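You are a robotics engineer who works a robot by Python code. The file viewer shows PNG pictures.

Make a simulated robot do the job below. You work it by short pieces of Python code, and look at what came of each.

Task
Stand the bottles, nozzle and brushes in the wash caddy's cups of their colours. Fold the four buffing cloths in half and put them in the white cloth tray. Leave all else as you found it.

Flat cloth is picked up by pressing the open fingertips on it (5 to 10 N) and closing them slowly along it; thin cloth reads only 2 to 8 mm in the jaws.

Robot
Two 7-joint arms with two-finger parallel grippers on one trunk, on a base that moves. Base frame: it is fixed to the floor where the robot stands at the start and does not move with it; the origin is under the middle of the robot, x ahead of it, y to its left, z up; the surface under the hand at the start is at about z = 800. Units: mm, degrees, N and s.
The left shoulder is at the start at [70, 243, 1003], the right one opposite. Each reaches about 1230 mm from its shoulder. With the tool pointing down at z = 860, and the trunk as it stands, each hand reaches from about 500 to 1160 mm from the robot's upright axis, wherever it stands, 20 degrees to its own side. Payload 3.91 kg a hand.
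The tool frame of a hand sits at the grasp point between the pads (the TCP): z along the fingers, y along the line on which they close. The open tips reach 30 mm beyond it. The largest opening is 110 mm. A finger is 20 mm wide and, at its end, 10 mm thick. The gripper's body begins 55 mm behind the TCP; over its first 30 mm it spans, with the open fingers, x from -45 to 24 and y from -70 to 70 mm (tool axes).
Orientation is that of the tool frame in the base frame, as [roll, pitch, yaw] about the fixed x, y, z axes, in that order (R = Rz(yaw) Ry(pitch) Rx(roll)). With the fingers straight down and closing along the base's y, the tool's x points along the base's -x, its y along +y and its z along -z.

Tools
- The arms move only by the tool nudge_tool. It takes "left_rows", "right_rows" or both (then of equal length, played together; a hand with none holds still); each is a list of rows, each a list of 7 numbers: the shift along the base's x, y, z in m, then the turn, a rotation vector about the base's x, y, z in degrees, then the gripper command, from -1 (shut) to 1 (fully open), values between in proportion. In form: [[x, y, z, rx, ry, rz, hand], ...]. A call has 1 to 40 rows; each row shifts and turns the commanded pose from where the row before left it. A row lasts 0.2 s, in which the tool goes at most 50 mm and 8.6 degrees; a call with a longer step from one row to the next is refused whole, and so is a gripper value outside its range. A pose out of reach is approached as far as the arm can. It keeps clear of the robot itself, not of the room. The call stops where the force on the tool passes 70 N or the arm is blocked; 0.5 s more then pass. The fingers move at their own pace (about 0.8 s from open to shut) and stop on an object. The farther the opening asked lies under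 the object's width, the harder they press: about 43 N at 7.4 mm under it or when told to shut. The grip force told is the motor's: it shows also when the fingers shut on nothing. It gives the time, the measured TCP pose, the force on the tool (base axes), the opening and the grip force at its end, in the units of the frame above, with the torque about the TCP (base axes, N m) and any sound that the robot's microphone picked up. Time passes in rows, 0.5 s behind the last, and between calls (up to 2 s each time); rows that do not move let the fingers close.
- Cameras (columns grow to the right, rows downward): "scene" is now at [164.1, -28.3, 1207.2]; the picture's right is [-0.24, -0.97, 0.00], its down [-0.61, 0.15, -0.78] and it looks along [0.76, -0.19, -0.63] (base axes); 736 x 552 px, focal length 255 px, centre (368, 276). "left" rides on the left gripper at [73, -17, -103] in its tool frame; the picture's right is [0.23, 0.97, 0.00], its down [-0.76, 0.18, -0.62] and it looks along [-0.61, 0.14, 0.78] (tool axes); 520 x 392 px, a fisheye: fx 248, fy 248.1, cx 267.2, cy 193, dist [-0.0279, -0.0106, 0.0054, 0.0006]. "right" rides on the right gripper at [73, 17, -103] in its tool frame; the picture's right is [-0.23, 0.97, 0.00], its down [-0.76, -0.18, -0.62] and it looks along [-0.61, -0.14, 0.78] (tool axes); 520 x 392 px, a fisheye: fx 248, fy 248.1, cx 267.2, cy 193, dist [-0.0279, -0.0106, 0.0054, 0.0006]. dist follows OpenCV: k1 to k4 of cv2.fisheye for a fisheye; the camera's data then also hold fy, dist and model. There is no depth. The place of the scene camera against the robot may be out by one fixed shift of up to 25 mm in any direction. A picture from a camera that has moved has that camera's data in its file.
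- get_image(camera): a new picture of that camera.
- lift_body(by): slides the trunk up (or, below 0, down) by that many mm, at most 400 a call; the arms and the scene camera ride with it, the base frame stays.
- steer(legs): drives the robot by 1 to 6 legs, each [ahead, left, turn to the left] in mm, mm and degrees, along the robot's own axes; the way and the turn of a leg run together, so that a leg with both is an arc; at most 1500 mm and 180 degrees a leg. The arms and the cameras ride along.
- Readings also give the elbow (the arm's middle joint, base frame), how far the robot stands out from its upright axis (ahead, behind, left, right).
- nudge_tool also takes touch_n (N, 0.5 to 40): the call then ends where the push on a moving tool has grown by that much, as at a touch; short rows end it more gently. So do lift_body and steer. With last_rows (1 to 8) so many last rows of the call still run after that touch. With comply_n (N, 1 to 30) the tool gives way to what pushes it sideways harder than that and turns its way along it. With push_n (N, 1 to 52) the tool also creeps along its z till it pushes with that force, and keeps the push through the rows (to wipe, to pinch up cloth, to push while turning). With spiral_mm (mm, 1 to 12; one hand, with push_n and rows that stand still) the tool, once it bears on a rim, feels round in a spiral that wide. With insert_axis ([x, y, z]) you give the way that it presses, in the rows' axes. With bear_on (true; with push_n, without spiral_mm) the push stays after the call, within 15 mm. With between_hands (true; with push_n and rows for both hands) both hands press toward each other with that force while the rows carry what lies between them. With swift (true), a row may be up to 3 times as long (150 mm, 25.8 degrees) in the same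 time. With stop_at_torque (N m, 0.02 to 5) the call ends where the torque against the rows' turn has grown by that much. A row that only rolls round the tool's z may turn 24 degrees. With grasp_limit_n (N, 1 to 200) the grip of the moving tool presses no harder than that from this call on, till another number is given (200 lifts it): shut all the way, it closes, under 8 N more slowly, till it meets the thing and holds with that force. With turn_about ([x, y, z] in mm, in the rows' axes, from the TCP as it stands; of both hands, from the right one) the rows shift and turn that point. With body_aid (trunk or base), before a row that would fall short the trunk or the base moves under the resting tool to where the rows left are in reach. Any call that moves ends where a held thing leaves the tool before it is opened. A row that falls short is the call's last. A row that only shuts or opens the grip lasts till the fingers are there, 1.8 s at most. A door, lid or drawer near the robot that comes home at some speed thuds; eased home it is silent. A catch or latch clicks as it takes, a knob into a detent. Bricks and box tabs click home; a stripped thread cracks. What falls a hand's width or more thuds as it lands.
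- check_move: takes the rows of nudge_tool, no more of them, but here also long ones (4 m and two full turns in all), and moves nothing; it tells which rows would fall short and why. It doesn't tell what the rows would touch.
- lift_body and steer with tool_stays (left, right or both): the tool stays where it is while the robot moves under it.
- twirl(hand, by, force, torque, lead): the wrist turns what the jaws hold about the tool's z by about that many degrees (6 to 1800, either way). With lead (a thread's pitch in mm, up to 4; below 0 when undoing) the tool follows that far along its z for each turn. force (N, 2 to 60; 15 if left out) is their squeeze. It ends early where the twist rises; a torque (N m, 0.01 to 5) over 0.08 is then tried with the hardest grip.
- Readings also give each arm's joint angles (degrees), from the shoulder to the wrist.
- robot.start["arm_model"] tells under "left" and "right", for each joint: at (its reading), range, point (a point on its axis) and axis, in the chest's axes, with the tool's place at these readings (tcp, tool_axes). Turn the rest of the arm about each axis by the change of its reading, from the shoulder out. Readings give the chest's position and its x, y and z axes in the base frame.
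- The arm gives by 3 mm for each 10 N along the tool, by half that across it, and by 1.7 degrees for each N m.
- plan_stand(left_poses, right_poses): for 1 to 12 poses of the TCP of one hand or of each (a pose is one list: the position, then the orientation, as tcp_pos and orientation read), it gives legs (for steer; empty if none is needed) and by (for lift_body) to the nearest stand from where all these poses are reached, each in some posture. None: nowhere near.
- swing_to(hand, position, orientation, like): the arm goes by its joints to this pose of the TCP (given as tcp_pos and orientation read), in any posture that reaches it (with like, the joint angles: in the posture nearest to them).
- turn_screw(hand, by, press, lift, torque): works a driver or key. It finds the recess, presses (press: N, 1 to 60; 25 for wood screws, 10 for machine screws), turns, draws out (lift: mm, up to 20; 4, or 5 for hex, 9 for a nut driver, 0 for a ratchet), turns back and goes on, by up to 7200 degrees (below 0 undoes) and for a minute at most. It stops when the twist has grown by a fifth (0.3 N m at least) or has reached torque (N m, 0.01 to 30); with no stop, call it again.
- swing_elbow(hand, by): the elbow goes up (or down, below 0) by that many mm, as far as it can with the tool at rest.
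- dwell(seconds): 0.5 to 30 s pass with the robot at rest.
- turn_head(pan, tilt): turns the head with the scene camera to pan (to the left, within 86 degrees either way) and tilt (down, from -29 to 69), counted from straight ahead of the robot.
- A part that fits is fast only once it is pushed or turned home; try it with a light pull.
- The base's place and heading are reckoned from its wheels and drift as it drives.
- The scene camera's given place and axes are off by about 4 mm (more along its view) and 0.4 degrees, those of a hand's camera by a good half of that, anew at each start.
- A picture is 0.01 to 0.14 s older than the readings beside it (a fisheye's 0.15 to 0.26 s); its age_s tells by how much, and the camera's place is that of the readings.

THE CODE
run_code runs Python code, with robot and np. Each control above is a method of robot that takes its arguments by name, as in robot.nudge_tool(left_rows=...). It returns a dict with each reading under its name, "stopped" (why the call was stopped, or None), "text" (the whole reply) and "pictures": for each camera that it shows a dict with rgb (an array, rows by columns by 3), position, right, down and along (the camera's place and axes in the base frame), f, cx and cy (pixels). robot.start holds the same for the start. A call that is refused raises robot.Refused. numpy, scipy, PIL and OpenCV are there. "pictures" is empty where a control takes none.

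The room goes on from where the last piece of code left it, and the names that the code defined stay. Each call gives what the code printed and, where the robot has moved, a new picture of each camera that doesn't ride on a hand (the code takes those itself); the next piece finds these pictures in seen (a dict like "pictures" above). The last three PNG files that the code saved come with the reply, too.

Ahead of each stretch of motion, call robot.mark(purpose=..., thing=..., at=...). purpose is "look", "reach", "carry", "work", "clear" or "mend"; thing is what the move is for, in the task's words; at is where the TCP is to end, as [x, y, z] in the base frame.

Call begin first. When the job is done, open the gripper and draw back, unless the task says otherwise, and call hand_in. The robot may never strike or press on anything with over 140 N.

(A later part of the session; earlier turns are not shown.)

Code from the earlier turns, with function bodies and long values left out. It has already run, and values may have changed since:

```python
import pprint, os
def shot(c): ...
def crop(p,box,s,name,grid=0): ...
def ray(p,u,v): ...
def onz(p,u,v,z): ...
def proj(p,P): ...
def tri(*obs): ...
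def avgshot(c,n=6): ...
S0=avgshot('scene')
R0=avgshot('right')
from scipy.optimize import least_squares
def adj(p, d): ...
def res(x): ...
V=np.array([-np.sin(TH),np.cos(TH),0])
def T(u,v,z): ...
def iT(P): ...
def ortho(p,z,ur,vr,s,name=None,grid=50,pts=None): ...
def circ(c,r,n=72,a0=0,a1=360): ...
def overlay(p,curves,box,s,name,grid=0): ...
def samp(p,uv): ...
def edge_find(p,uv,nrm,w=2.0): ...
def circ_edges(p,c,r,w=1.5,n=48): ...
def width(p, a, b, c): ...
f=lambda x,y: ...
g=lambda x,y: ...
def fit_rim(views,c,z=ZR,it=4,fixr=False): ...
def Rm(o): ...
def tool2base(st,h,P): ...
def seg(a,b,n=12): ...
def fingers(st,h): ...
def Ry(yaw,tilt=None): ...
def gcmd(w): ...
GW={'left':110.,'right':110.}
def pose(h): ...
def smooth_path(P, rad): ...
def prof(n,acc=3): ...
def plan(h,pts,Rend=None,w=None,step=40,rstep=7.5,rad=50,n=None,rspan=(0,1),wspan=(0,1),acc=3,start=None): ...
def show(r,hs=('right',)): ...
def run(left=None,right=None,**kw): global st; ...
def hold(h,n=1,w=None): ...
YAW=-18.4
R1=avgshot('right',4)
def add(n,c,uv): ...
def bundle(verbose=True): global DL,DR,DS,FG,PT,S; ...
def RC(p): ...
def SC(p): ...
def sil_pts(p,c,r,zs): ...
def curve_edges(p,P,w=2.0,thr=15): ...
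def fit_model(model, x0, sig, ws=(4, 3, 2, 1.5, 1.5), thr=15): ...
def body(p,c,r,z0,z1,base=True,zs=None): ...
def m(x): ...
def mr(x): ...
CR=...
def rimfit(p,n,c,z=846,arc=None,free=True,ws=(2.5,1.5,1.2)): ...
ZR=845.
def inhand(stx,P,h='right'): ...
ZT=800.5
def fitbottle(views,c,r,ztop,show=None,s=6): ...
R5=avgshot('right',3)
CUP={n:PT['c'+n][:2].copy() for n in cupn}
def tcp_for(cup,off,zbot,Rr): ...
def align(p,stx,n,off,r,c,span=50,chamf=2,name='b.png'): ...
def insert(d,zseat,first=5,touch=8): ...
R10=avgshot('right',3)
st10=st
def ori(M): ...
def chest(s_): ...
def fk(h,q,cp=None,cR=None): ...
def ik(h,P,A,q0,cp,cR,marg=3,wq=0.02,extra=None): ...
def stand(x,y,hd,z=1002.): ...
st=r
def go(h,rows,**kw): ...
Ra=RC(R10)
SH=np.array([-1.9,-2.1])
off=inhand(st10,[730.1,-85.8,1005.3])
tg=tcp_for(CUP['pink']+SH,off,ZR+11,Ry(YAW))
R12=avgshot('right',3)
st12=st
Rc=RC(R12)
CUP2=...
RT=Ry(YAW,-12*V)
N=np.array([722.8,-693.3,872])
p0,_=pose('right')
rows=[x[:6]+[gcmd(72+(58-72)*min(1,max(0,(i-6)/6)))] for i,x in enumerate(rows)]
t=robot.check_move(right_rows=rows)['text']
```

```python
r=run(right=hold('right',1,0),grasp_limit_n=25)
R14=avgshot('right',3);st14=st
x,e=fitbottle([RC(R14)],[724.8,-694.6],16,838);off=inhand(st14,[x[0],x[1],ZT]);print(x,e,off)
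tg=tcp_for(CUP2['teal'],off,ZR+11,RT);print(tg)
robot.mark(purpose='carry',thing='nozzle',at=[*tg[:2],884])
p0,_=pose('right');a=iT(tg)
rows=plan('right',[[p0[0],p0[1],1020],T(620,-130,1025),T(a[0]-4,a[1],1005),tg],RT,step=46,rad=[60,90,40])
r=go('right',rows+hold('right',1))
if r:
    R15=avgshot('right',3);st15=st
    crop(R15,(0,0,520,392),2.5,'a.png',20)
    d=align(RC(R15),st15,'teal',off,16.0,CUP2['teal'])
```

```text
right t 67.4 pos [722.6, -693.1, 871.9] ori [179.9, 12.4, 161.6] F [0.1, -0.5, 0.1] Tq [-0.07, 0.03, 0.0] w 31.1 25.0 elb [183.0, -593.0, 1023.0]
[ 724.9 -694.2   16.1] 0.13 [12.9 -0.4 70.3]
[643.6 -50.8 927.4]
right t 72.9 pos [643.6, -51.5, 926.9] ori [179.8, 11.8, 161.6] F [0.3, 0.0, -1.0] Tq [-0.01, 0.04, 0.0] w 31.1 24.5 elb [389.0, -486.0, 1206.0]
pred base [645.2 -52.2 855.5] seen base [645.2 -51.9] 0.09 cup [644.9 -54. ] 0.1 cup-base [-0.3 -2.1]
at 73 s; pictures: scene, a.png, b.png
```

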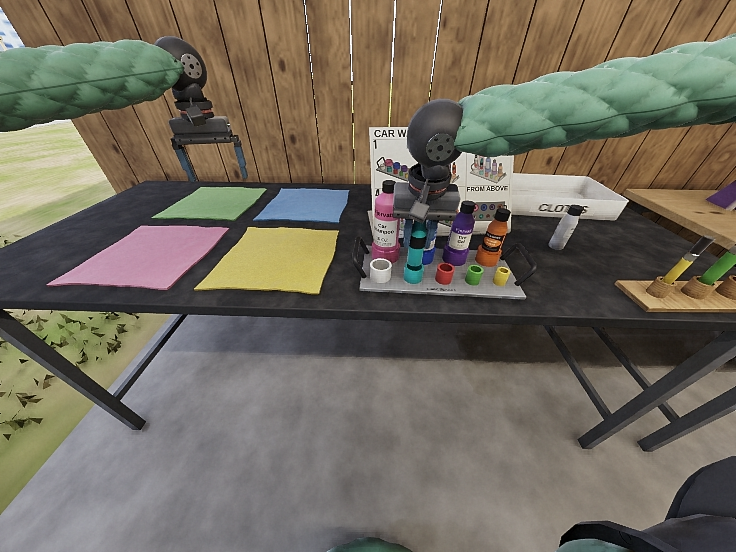

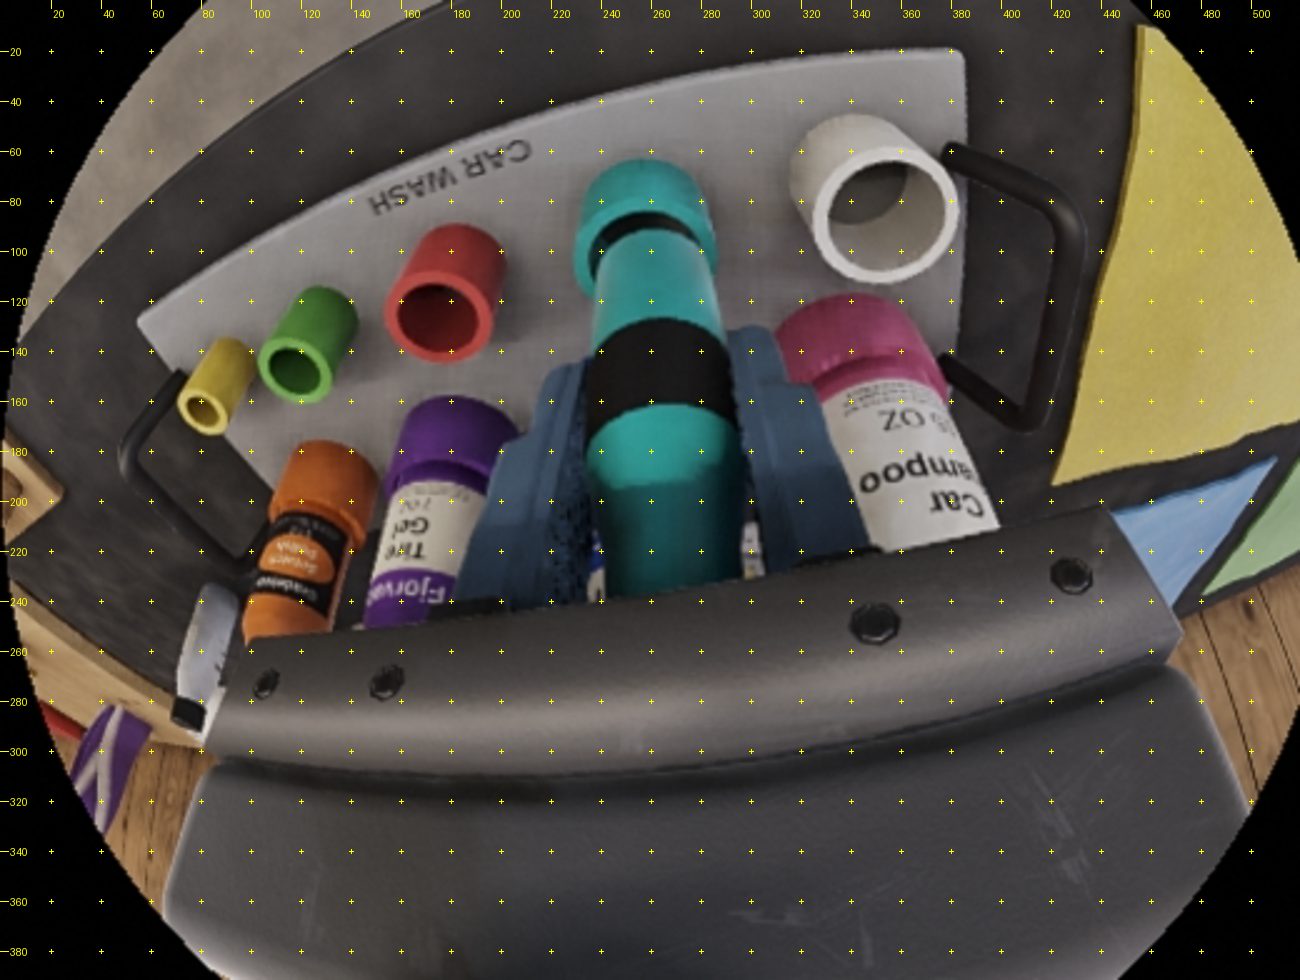

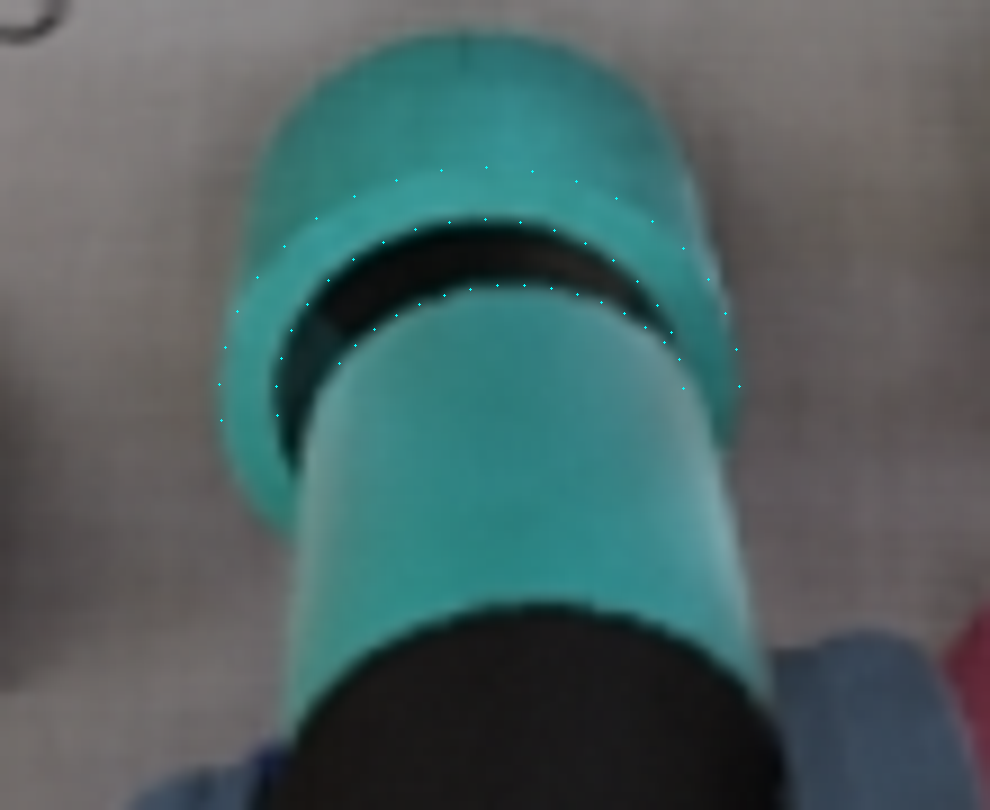

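```python
r=insert(d[0],883.9)
Rc=RC(R15)
for n in ('yellow','green','red','white'):
    x,e=rimfit(Rc,n,CUP2[n],z=ZR,free=False,ws=(4,2.5,1.5,1.2));print(n,x,e,x[:2]-CUP2[n])
print('white',fitbottle([RC(R15),RC(R12),SC(avgshot('scene',2))],(694,-506),19,878))
```

```text
right t 75.2 pos [643.1, -53.5, 883.5] ori [179.8, 12.0, 161.6] F [0.6, -0.5, 5.6] Tq [-0.07, 0.06, -0.02] w 31.1 24.7 elb [396.0, -480.0, 1211.0]
above seat -0.4
yellow [ 583.4 -239.     8.8   13.5] 0.12 [-0.7 -1.8]
green [ 602.3 -182.1   11.3   16. ] 0.09 [-0.4 -2. ]
red [ 622.8 -120.5   13.8   18.5] 0.11 [-0.5 -2.2]
white [668.8  17.2  19.8  24.5] 0.44 [ 0.4 -2.3]
white (array([ 692.4, -506.7,   19. ]), 0.18)
at 75 s; pictures: scene
```

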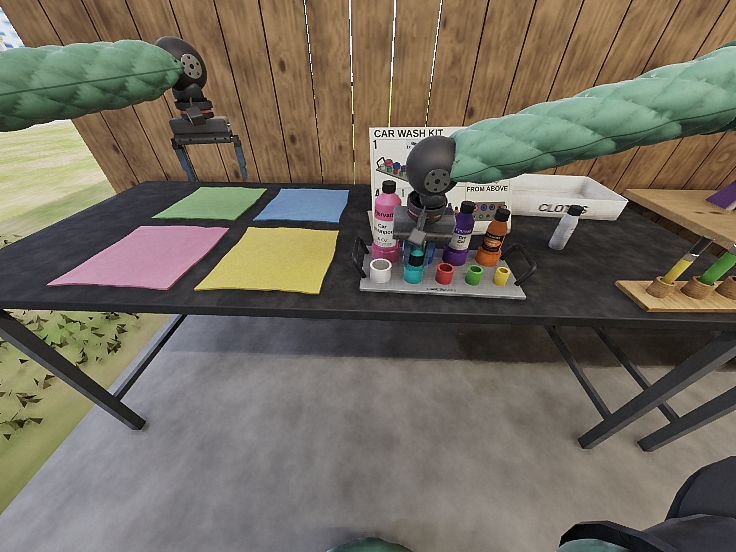

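```python
CUP2={'yellow':np.array([583.5,-238.8]),'green':np.array([602.3,-181.8]),'red':np.array([622.8,-120.2]),'teal':np.array([644.9,-54]),'white':np.array([668.3,17.5])}
W=np.array([693.8,-506.3,874])
p0,_=pose('right')
GW['right']=46
rows=plan('right',[[p0[0],p0[1],990],T(625,-140,995),[W[0],W[1],990],W],RT,w=62,step=46,rad=[35,80,35],wspan=(.3,.6))
t=robot.check_move(right_rows=rows)['text'];print(len(rows),t)
if 'every row' in t:
    robot.mark(purpose='clear',thing='nozzle',at=[643,-53,990])
    r=run(right=hold('right',2,46))
    robot.mark(purpose='reach',thing='white bottle',at=W.tolist())
    r=run(right=rows+hold('right',1,62)+hold('right',1,0),grasp_limit_n=25)
    R16=avgshot('right',3);st16=st
    crop(R16,(0,0,520,392),2.5,'a.png',20)
    Rb=RC(R16)
    x,e=fit_model(lambda x:body(Rb,x[:2],x[2],ZT+2,850),[W[0],W[1],19],[5,5,.02]);off=inhand(st16,[x[0],x[1],ZT]);print(x,e,off)
```

```text
18 every row is in reach
right t 76.8 pos [643.6, -53.9, 883.1] ori [179.7, 11.7, 161.6] F [0.0, 0.4, -0.4] Tq [-0.07, -0.01, -0.01] w 46.2 0.1 elb [396.0, -480.0, 1210.0]
right t 82.3 pos [693.7, -506.2, 870.9] ori [179.9, 11.8, 161.5] F [0.5, -0.8, 0.0] Tq [-0.05, 0.0, 0.0] w 35.9 25.3 elb [163.0, -595.0, 1000.0]
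[ 694.9 -506.8   19. ] 0.19 [13.1 -0.4 69.2]
at 82 s; pictures: scene, a.png
```

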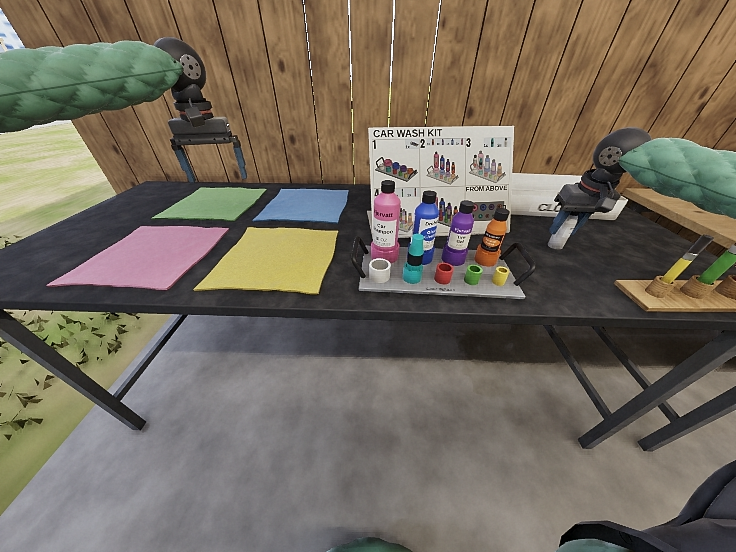

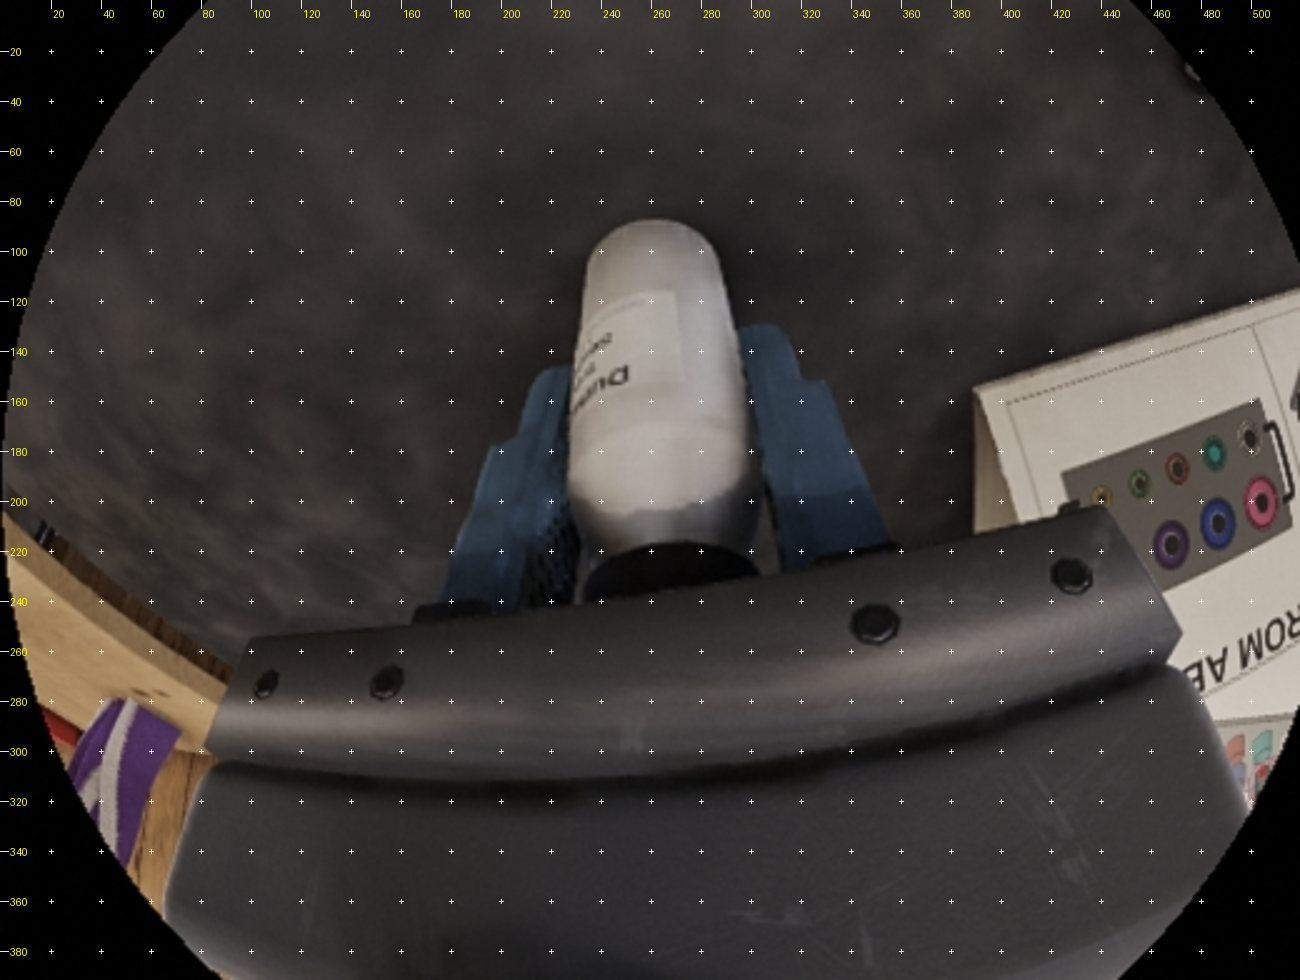

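```python
off=np.array([13.4,-0.2,69.2])
tg=tcp_for(CUP2['white'],off,ZR+11,RT);print(tg)
robot.mark(purpose='carry',thing='white bottle',at=[*tg[:2],883])
p0,_=pose('right');a=iT(tg)
rows=plan('right',[[p0[0],p0[1],985],T(620,-120,1010),T(a[0]-4,a[1],1018),tg],RT,step=46,rad=[60,80,28])
r=go('right',rows+hold('right',1))
if r:
    R17=avgshot('right',3);st17=st
    crop(R17,(0,0,520,392),2.5,'a.png',20)
    d=align(RC(R17),st17,'white',off,18.4,CUP2['white'])
```

```text
[667.1  18.1 926.5]
right t 86.6 pos [667.1, 19.1, 926.1] ori [180.0, 11.7, 161.9] F [0.1, 0.5, -1.0] Tq [-0.07, 0.02, -0.01] w 35.9 24.8 elb [443.0, -413.0, 1265.0]
pred base [667.9  18.6 855.6] seen base [667.4  19. ] 0.12 cup [669.2  18.3] 0.17 cup-base [ 1.7 -0.6]
at 87 s; pictures: scene, a.png, b.png
```

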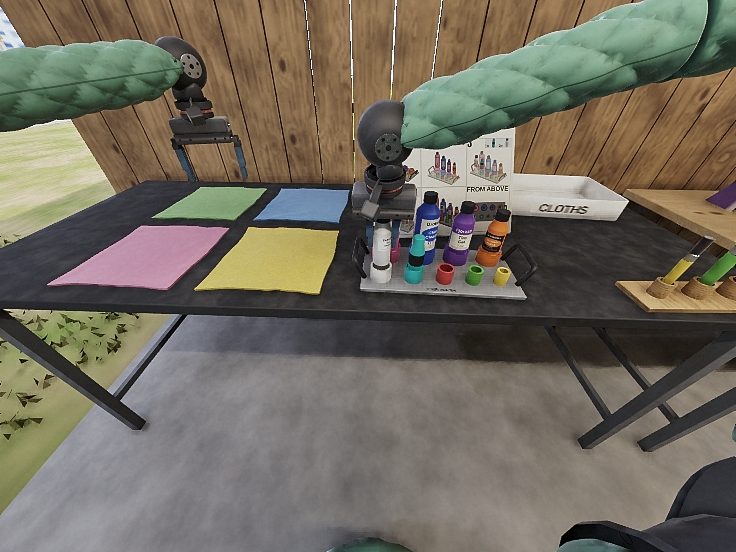

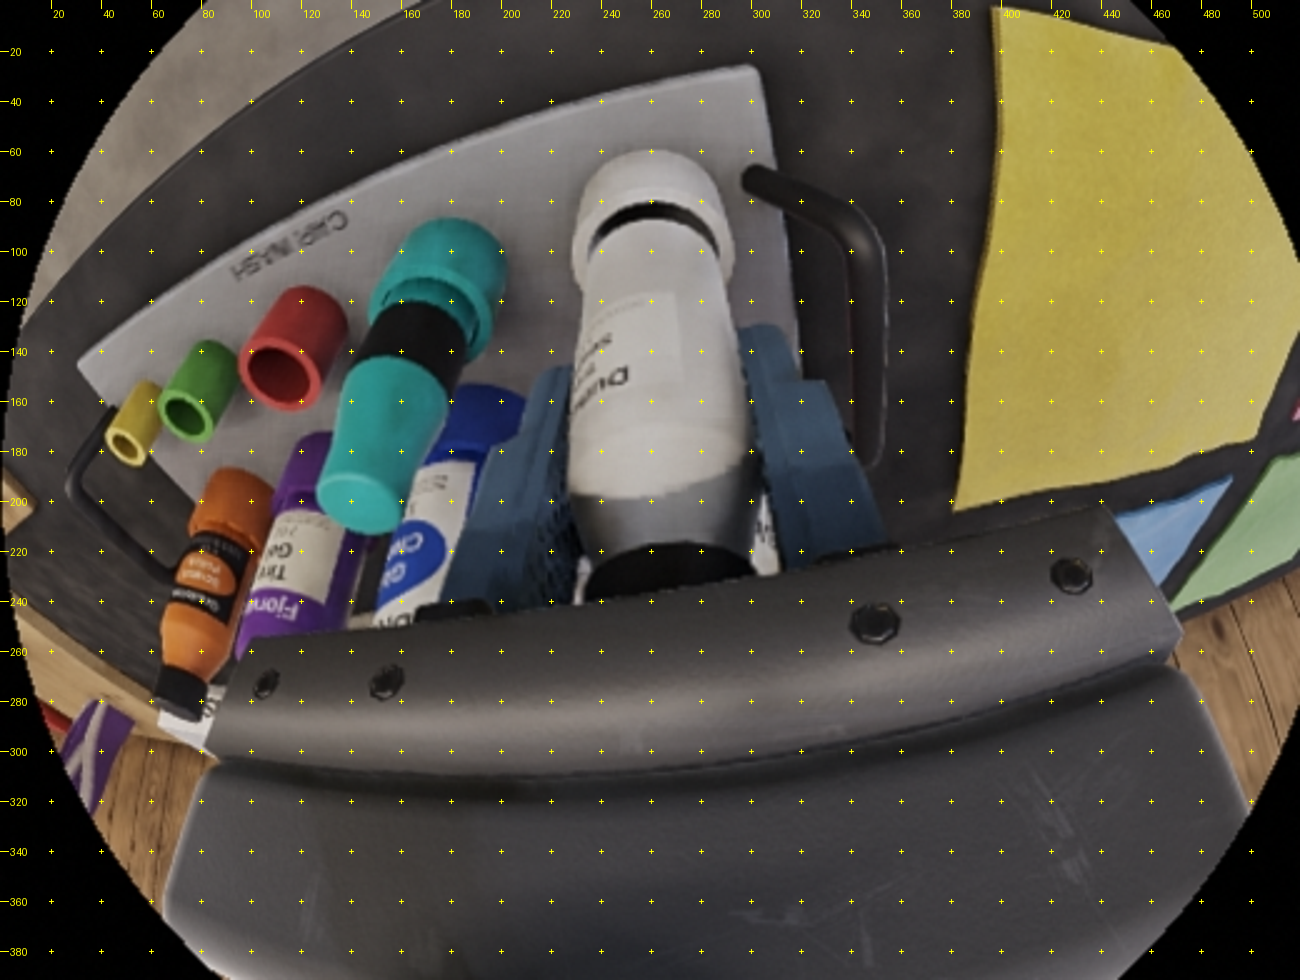

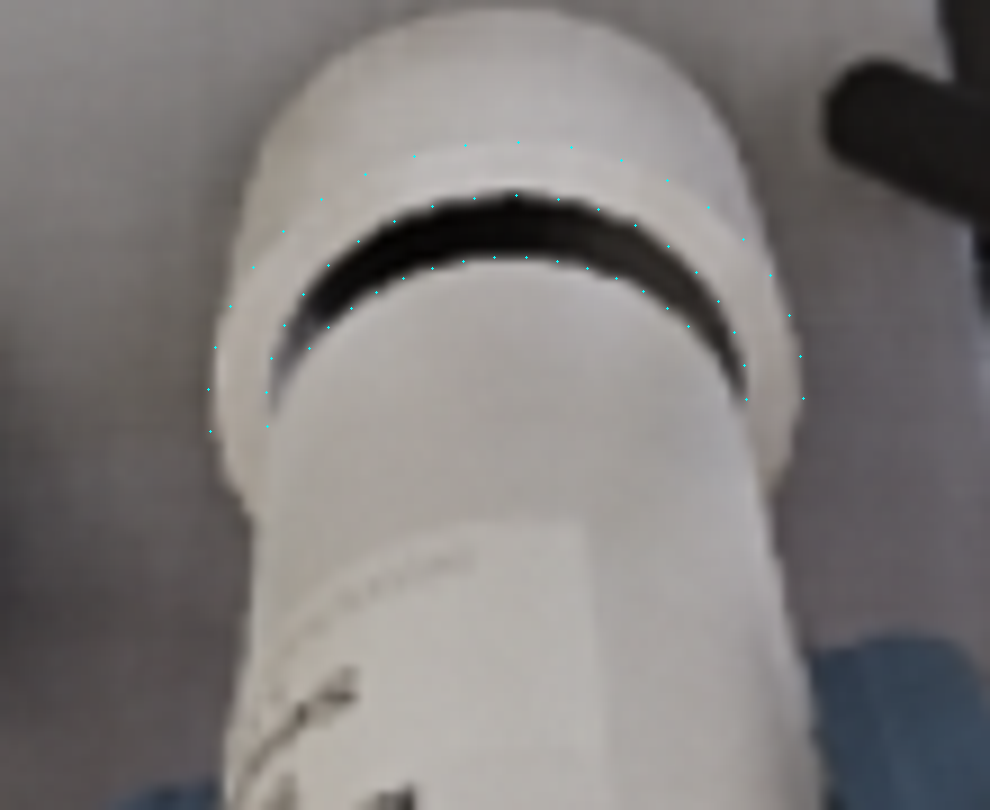

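```python
x,e=rimfit(RC(R15),'white',CUP2['white'],z=ZR,free=True,ws=(3,2,1.5,1.2));print(x,e)
CR['white']=(x[2],x[3])
d=align(RC(R17),st17,'white',off,x[2]-0.8,CUP2['white']);os.remove('b.png')
if np.abs(d[0]).max()<2.5: r=insert(d[0],882.9)
```

```text
[668.6  17.1  19.4  24.1] 0.1
pred base [667.9  18.6 855.6] seen base [667.6  18.9] 0.1 cup [668.7  18.6] 0.11 cup-base [ 1.1 -0.3]
right t 89.3 pos [668.6, 17.8, 882.8] ori [180.0, 11.7, 161.9] F [0.3, 0.0, -1.1] Tq [-0.02, 0.05, -0.01] w 35.9 25.2 elb [459.0, -410.0, 1250.0]
STOPPED stopped in row 7 (right hand): the force on the tool changed by as much as was asked; the commanded pose now lies on the row's line, as far along as the tool got
above seat -0.1
at 89 s; pictures: scene
```

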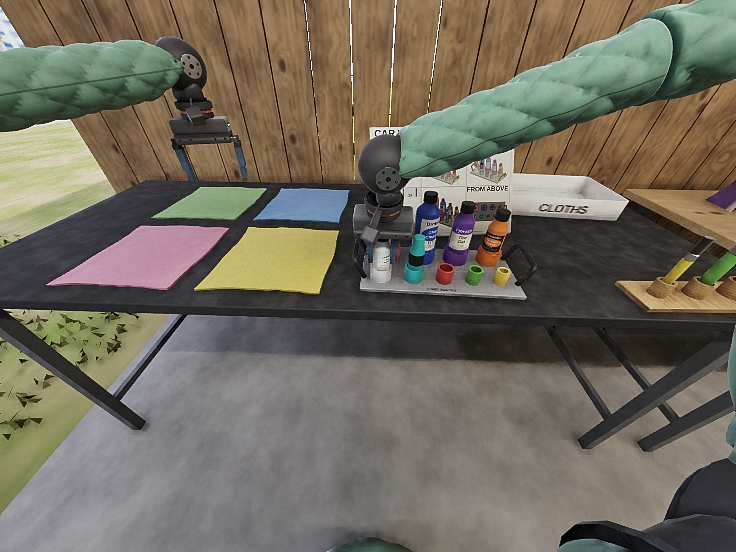

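```python
def tcyl(p,c0,c1,r,z0,z1,n=14):
    out=[[],[]]
    for z in np.linspace(z0,z1,n):
        f=(z-812)/(950-812);c=np.array(c0)*(1-f)+np.array(c1)*f
        (a,b),_,_=sil_pts(p,c,r,[z]);out[0].append(a[0]);out[1].append(b[0])
    return [(p,np.array(out[0])),(p,np.array(out[1]))]
S=SC(S0);BR={}
vw=[S,RC(R0),RC(R1),RC(R5)]
for n,top,ft,fb,hr,r0 in (('yellow',(797,362),(742,442),(727,470),(655,578),8),('green',(1033,328),(975,412),(950,443),(846,578),10.5),('red',(1286,293),(1213,378),(1183,410),(1038,582),13)):
    c=onz(S,*g(*hr),834)[:2]
    use={'yellow':vw,'green':vw,'red':vw[:3]}[n]
    m=lambda x:[k for p in use for k in tcyl(p,x[:2],x[:2]+x[2:4],x[4],850,895)]
    x,e=fit_model(m,[*c,0,0,r0],[5,5,3,3,1],ws=(3,2,1.5,1.5))
    zs=[]
    for uv in (top,ft,fb):
        s=least_squares(lambda z:proj(S,[*(x[:2]+x[2:4]*(z[0]-812)/138),z[0]])[0]-g(*uv),[900.]);zs.append((round(s.x[0],1),s.fun.round(1).tolist()))
    print(n,c,x,e,iT([*x[:2],0]),zs);BR[n]=x
allc=lambda p:[P for n,x in BR.items() for q,P in tcyl(p,x[:2],x[:2]+x[2:4],x[4],835,950)]
overlay(S,allc(S),(540,205,715,305),7,'a.png');overlay(RC(R5),allc(RC(R5)),(0,120,120,270),7,'b.png');overlay(RC(R1),allc(RC(R1)),(0,0,150,140),7,'c.png')
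```

```text
yellow [ 483.6 -562.1] [ 480.6 -560.8    2.1   -2.2    8.3] 0.26 [ 633.  -380.5    0. ] [(np.float64(942.5), [-0.3, -0.2]), (np.float64(905.2), [0.4, 0.3]), (np.float64(892.2), [0.1, 0.1])]
green [ 463.4 -645.1] [ 462.2 -645.2    1.2    0.1   11. ] 0.4 [ 642.3 -466.3    0. ] [(np.float64(956.6), [-0.1, -0.1]), (np.float64(920.3), [-0.6, -0.4]), (np.float64(905.2), [-0.3, -0.2])]
red [ 440.9 -725.8] [ 436.9 -712.3    5.9  -15.6   13.8] 0.18 [ 639.4 -538.     0. ] [(np.float64(971.1), [-0.2, -0.1]), (np.float64(936.2), [-0.3, -0.2]), (np.float64(921.8), [-0.0, -0.0])]
at 89 s; pictures: a.png, b.png, c.png
```

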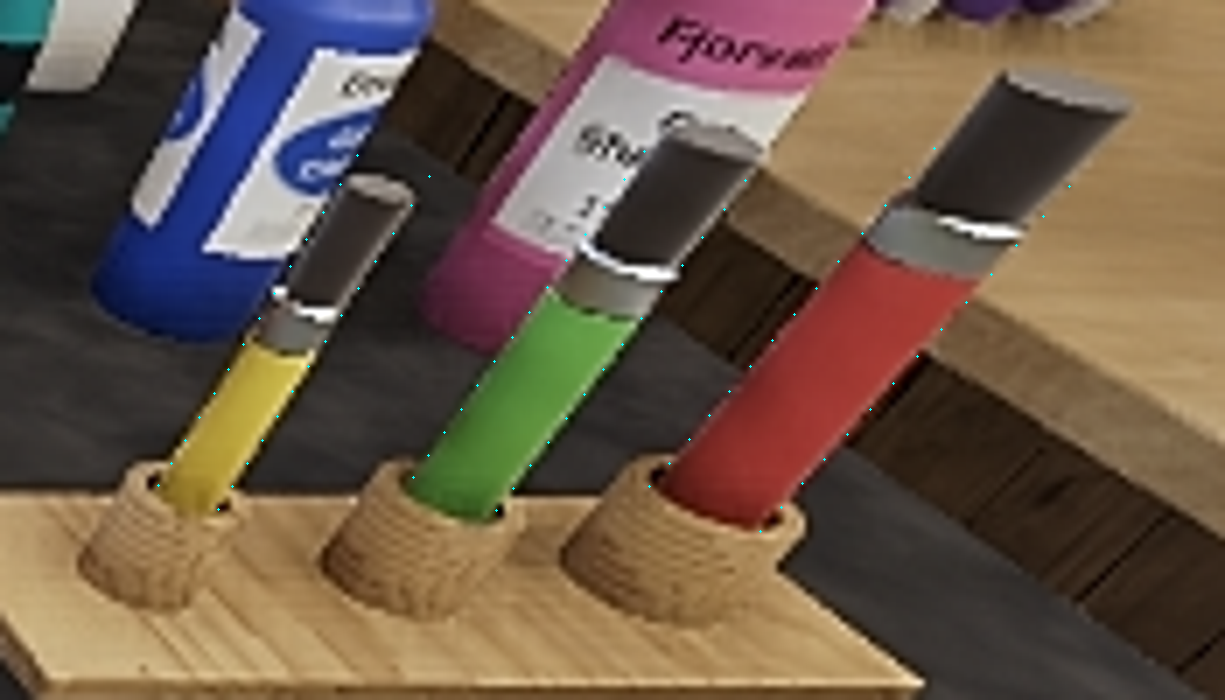

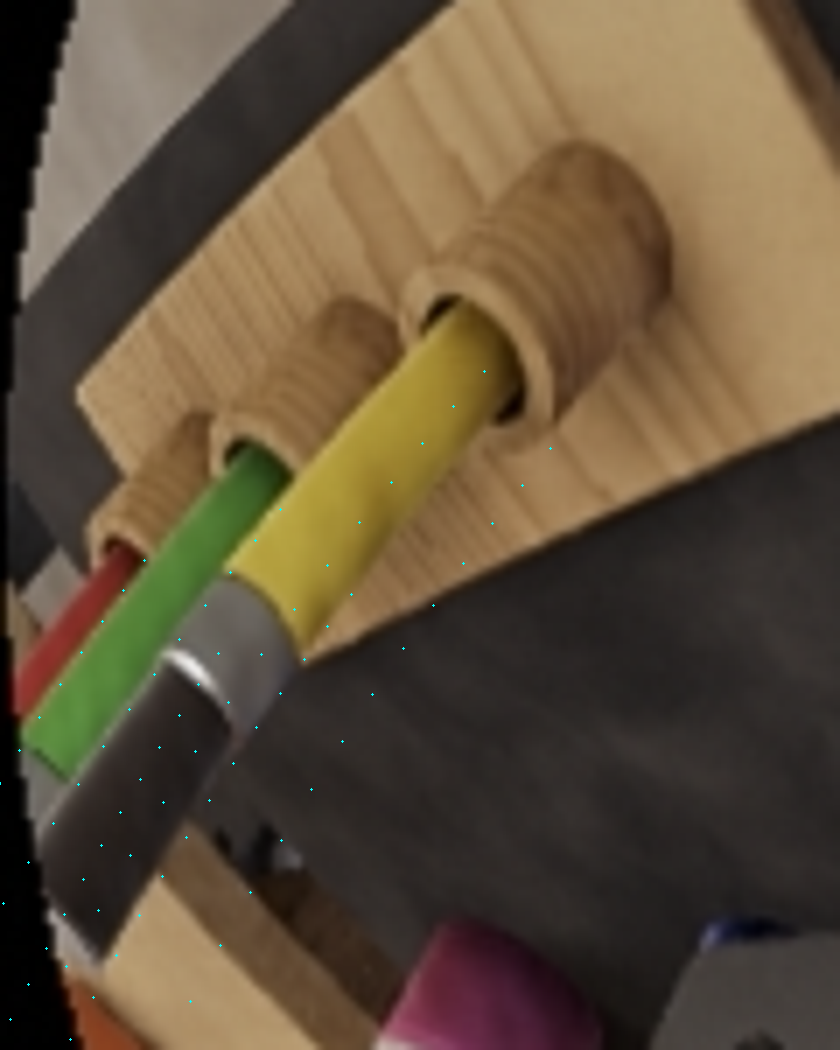

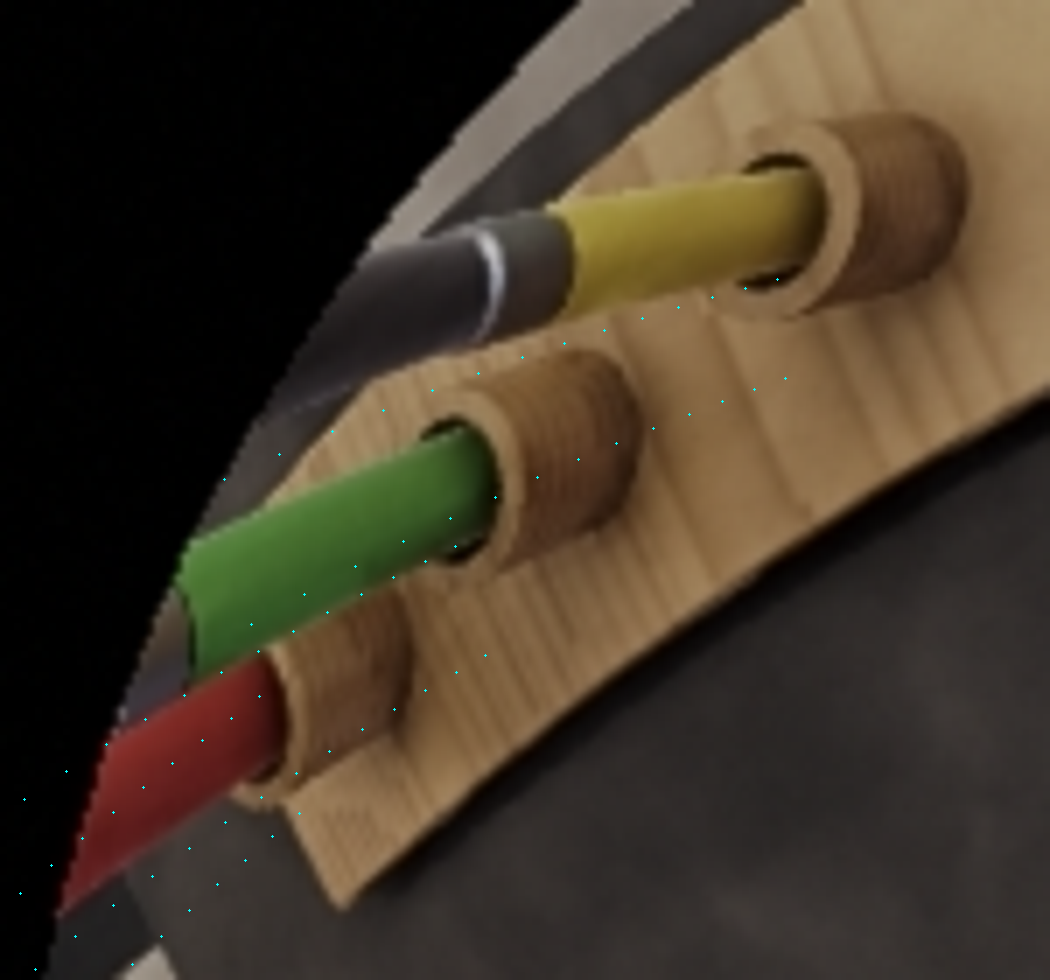

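```python
HR={}
for n,top,ft,fb,hr,r0,a,b in (('yellow',(797,362),(742,442),(727,470),(655,578),8,(109.8,31.2),(66.9,170.9)),('green',(1033,328),(975,412),(950,443),(846,578),10.5,(64.5,69.5),(36.4,186.6)),('red',(1286,293),(1213,378),(1183,410),(1038,582),13,(35.2,101.6),(17.4,199.5))):
    c,e=tri((S,*g(*hr)),(RC(R1),*a),(RC(R5),*b));print(n,c,e);HR[n]=c
    use={'yellow':vw,'green':vw,'red':vw[:3]}[n]
    m=lambda x:[k for p in use for k in tcyl(p,x[:2],x[:2]+x[2:4],x[4],858,900)]
    x,e=fit_model(m,[*c[:2],0,0,r0],[3,3,1,1,1],ws=(3,2,1.5,1.5))
    zs=[]
    for uv in (top,ft,fb):
        s=least_squares(lambda z:proj(S,[*(x[:2]+x[2:4]*(z[0]-812)/138),z[0]])[0]-g(*uv),[900.]);zs.append((round(float(s.x[0]),1),s.fun.round(1).tolist()))
    print(n,x,e,iT([*x[:2],0]),zs);BR[n]=x
overlay(S,allc(S),(540,205,715,305),7,'a.png');overlay(RC(R5),allc(RC(R5)),(0,120,120,270),6,'b.png');overlay(RC(R1),allc(RC(R1)),(0,0,150,140),6,'c.png')
```

```text
yellow [ 471.7 -543.9  847. ] [1.0, 0.8, 0.3]
yellow [ 471.7 -544.8   -0.1    0.     7.9] 0.31 [ 619.5 -368.     0. ] [(950.7, [-0.3, -0.2]), (914.3, [0.4, 0.2]), (901.7, [0.0, 0.0])]
green [ 449.9 -620.5  847. ] [1.7, 2.2, 3.6]
green [ 451.6 -622.8   -0.     0.1   10.3] 0.29 [ 625.2 -448.4    0. ] [(964.6, [0.3, 0.2]), (929.7, [-0.3, -0.2]), (915.2, [-0.0, -0.0])]
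red [ 428.6 -699.8  845.9] [2.2, 3.7, 5.5]
red [ 431.6 -699.8    0.    -0.    13.1] 0.23 [ 630.4 -527.8    0. ] [(980.4, [-0.3, -0.2]), (945.6, [-0.3, -0.3]), (931.1, [-0.0, -0.0])]
at 89 s; pictures: a.png, b.png, c.png
```

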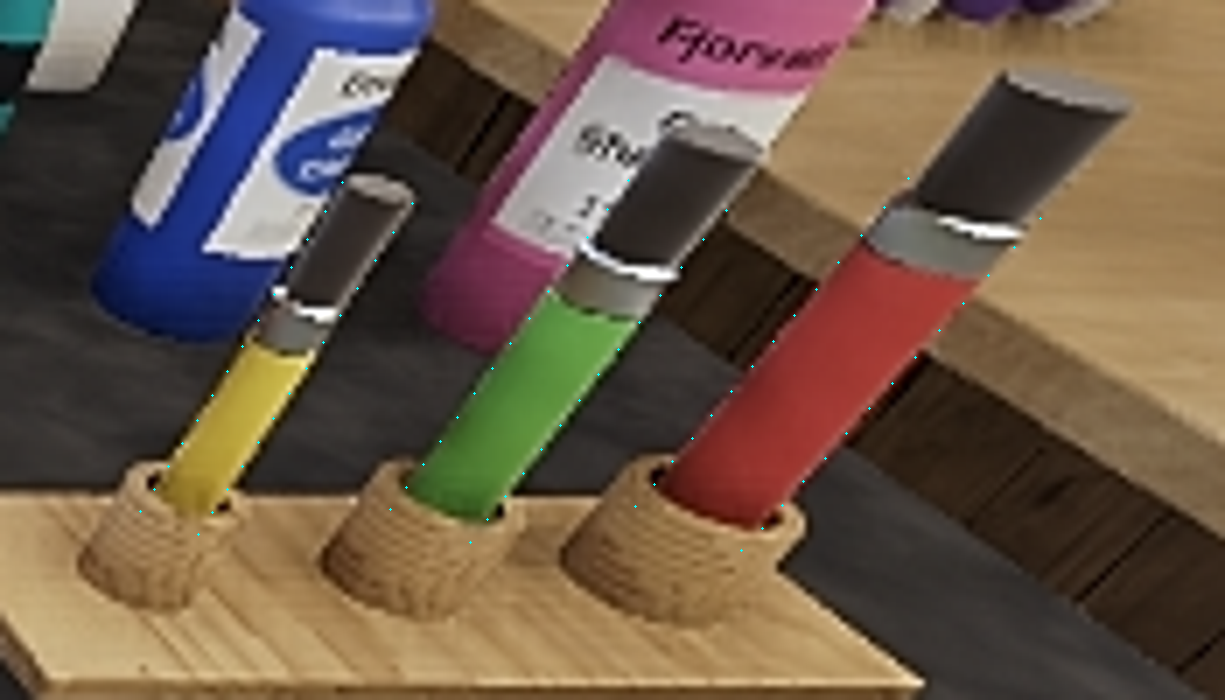

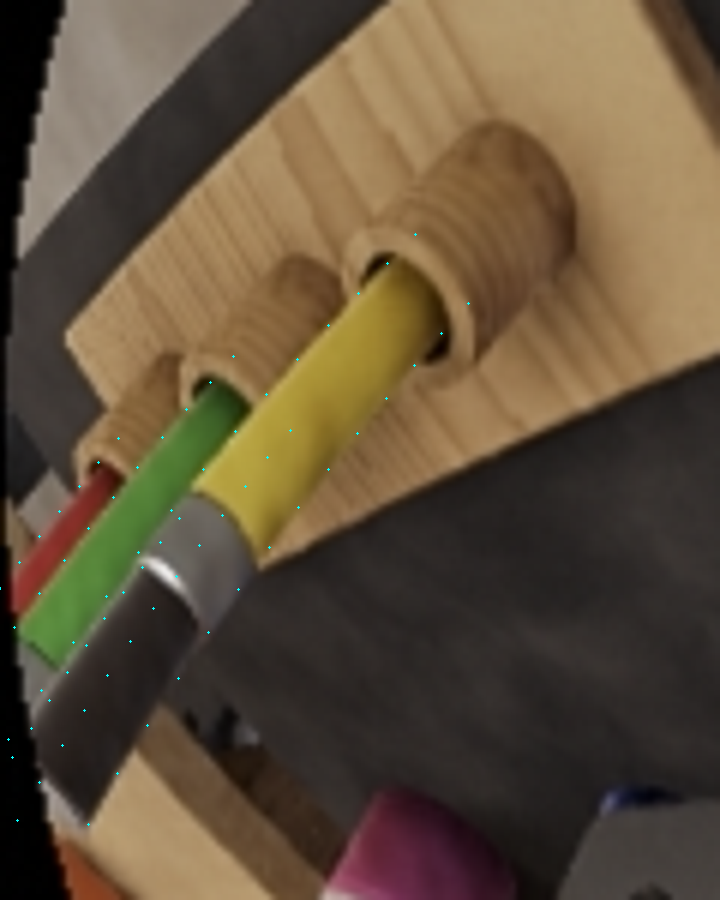

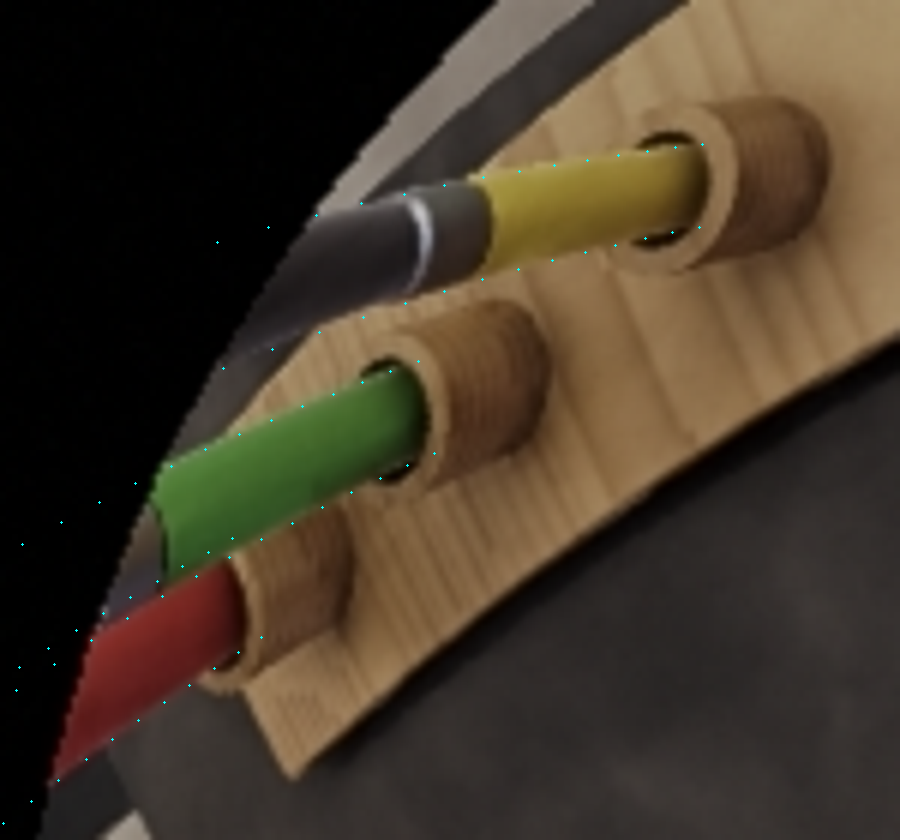

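```python
RB=Ry(18);BS=np.array([-1.2,-1.4])
Y=np.array([*(BR['yellow'][:2]+BS),914])
p0,_=pose('right')
GW['right']=50
rows=plan('right',[[p0[0],p0[1],1025],[Y[0],Y[1],1025],Y],RB,w=40,step=46,rad=35,wspan=(.3,.6),rspan=(.2,.8))
t=robot.check_move(right_rows=rows)['text'];print(len(rows),t)
if 'every row' in t:
    robot.mark(purpose='clear',thing='white bottle',at=[668,18,1025])
    r=run(right=hold('right',2,50))
    robot.mark(purpose='reach',thing='yellow brush',at=Y.tolist())
    r=run(right=rows+hold('right',1))
    R18=avgshot('right',3);st18=st
    crop(R18,(0,0,520,392),2.5,'a.png',20)
    Rb=RC(R18)
    m=lambda x:tcyl(Rb,x[:2],x[:2],8,855,898)
    x,e=fit_model(m,Y[:2],[3,3],ws=(5,3,2,1.5));print(x,e,inhand(st,[*x,900]))
    overlay(Rb,[P for q,P in m(x)],(200,50,340,220),6,'b.png')
```

```text
20 every row is in reach
right t 90.0 pos [668.6, 17.7, 882.4] ori [180.0, 11.6, 161.9] F [0.3, -0.1, -0.2] Tq [0.0, 0.04, 0.0] w 50.0 0.1 elb [459.0, -410.0, 1249.0]
right t 97.7 pos [469.6, -546.1, 913.1] ori [179.9, 0.2, -161.9] F [-0.1, 0.3, -0.3] Tq [-0.04, -0.01, 0.01] w 50.0 0.0 elb [-30.0, -531.0, 1203.0]
[ 469.8 -547.4] 0.15 [ 0.3 -1.4 13.1]
at 98 s; pictures: scene, a.png, b.png
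```

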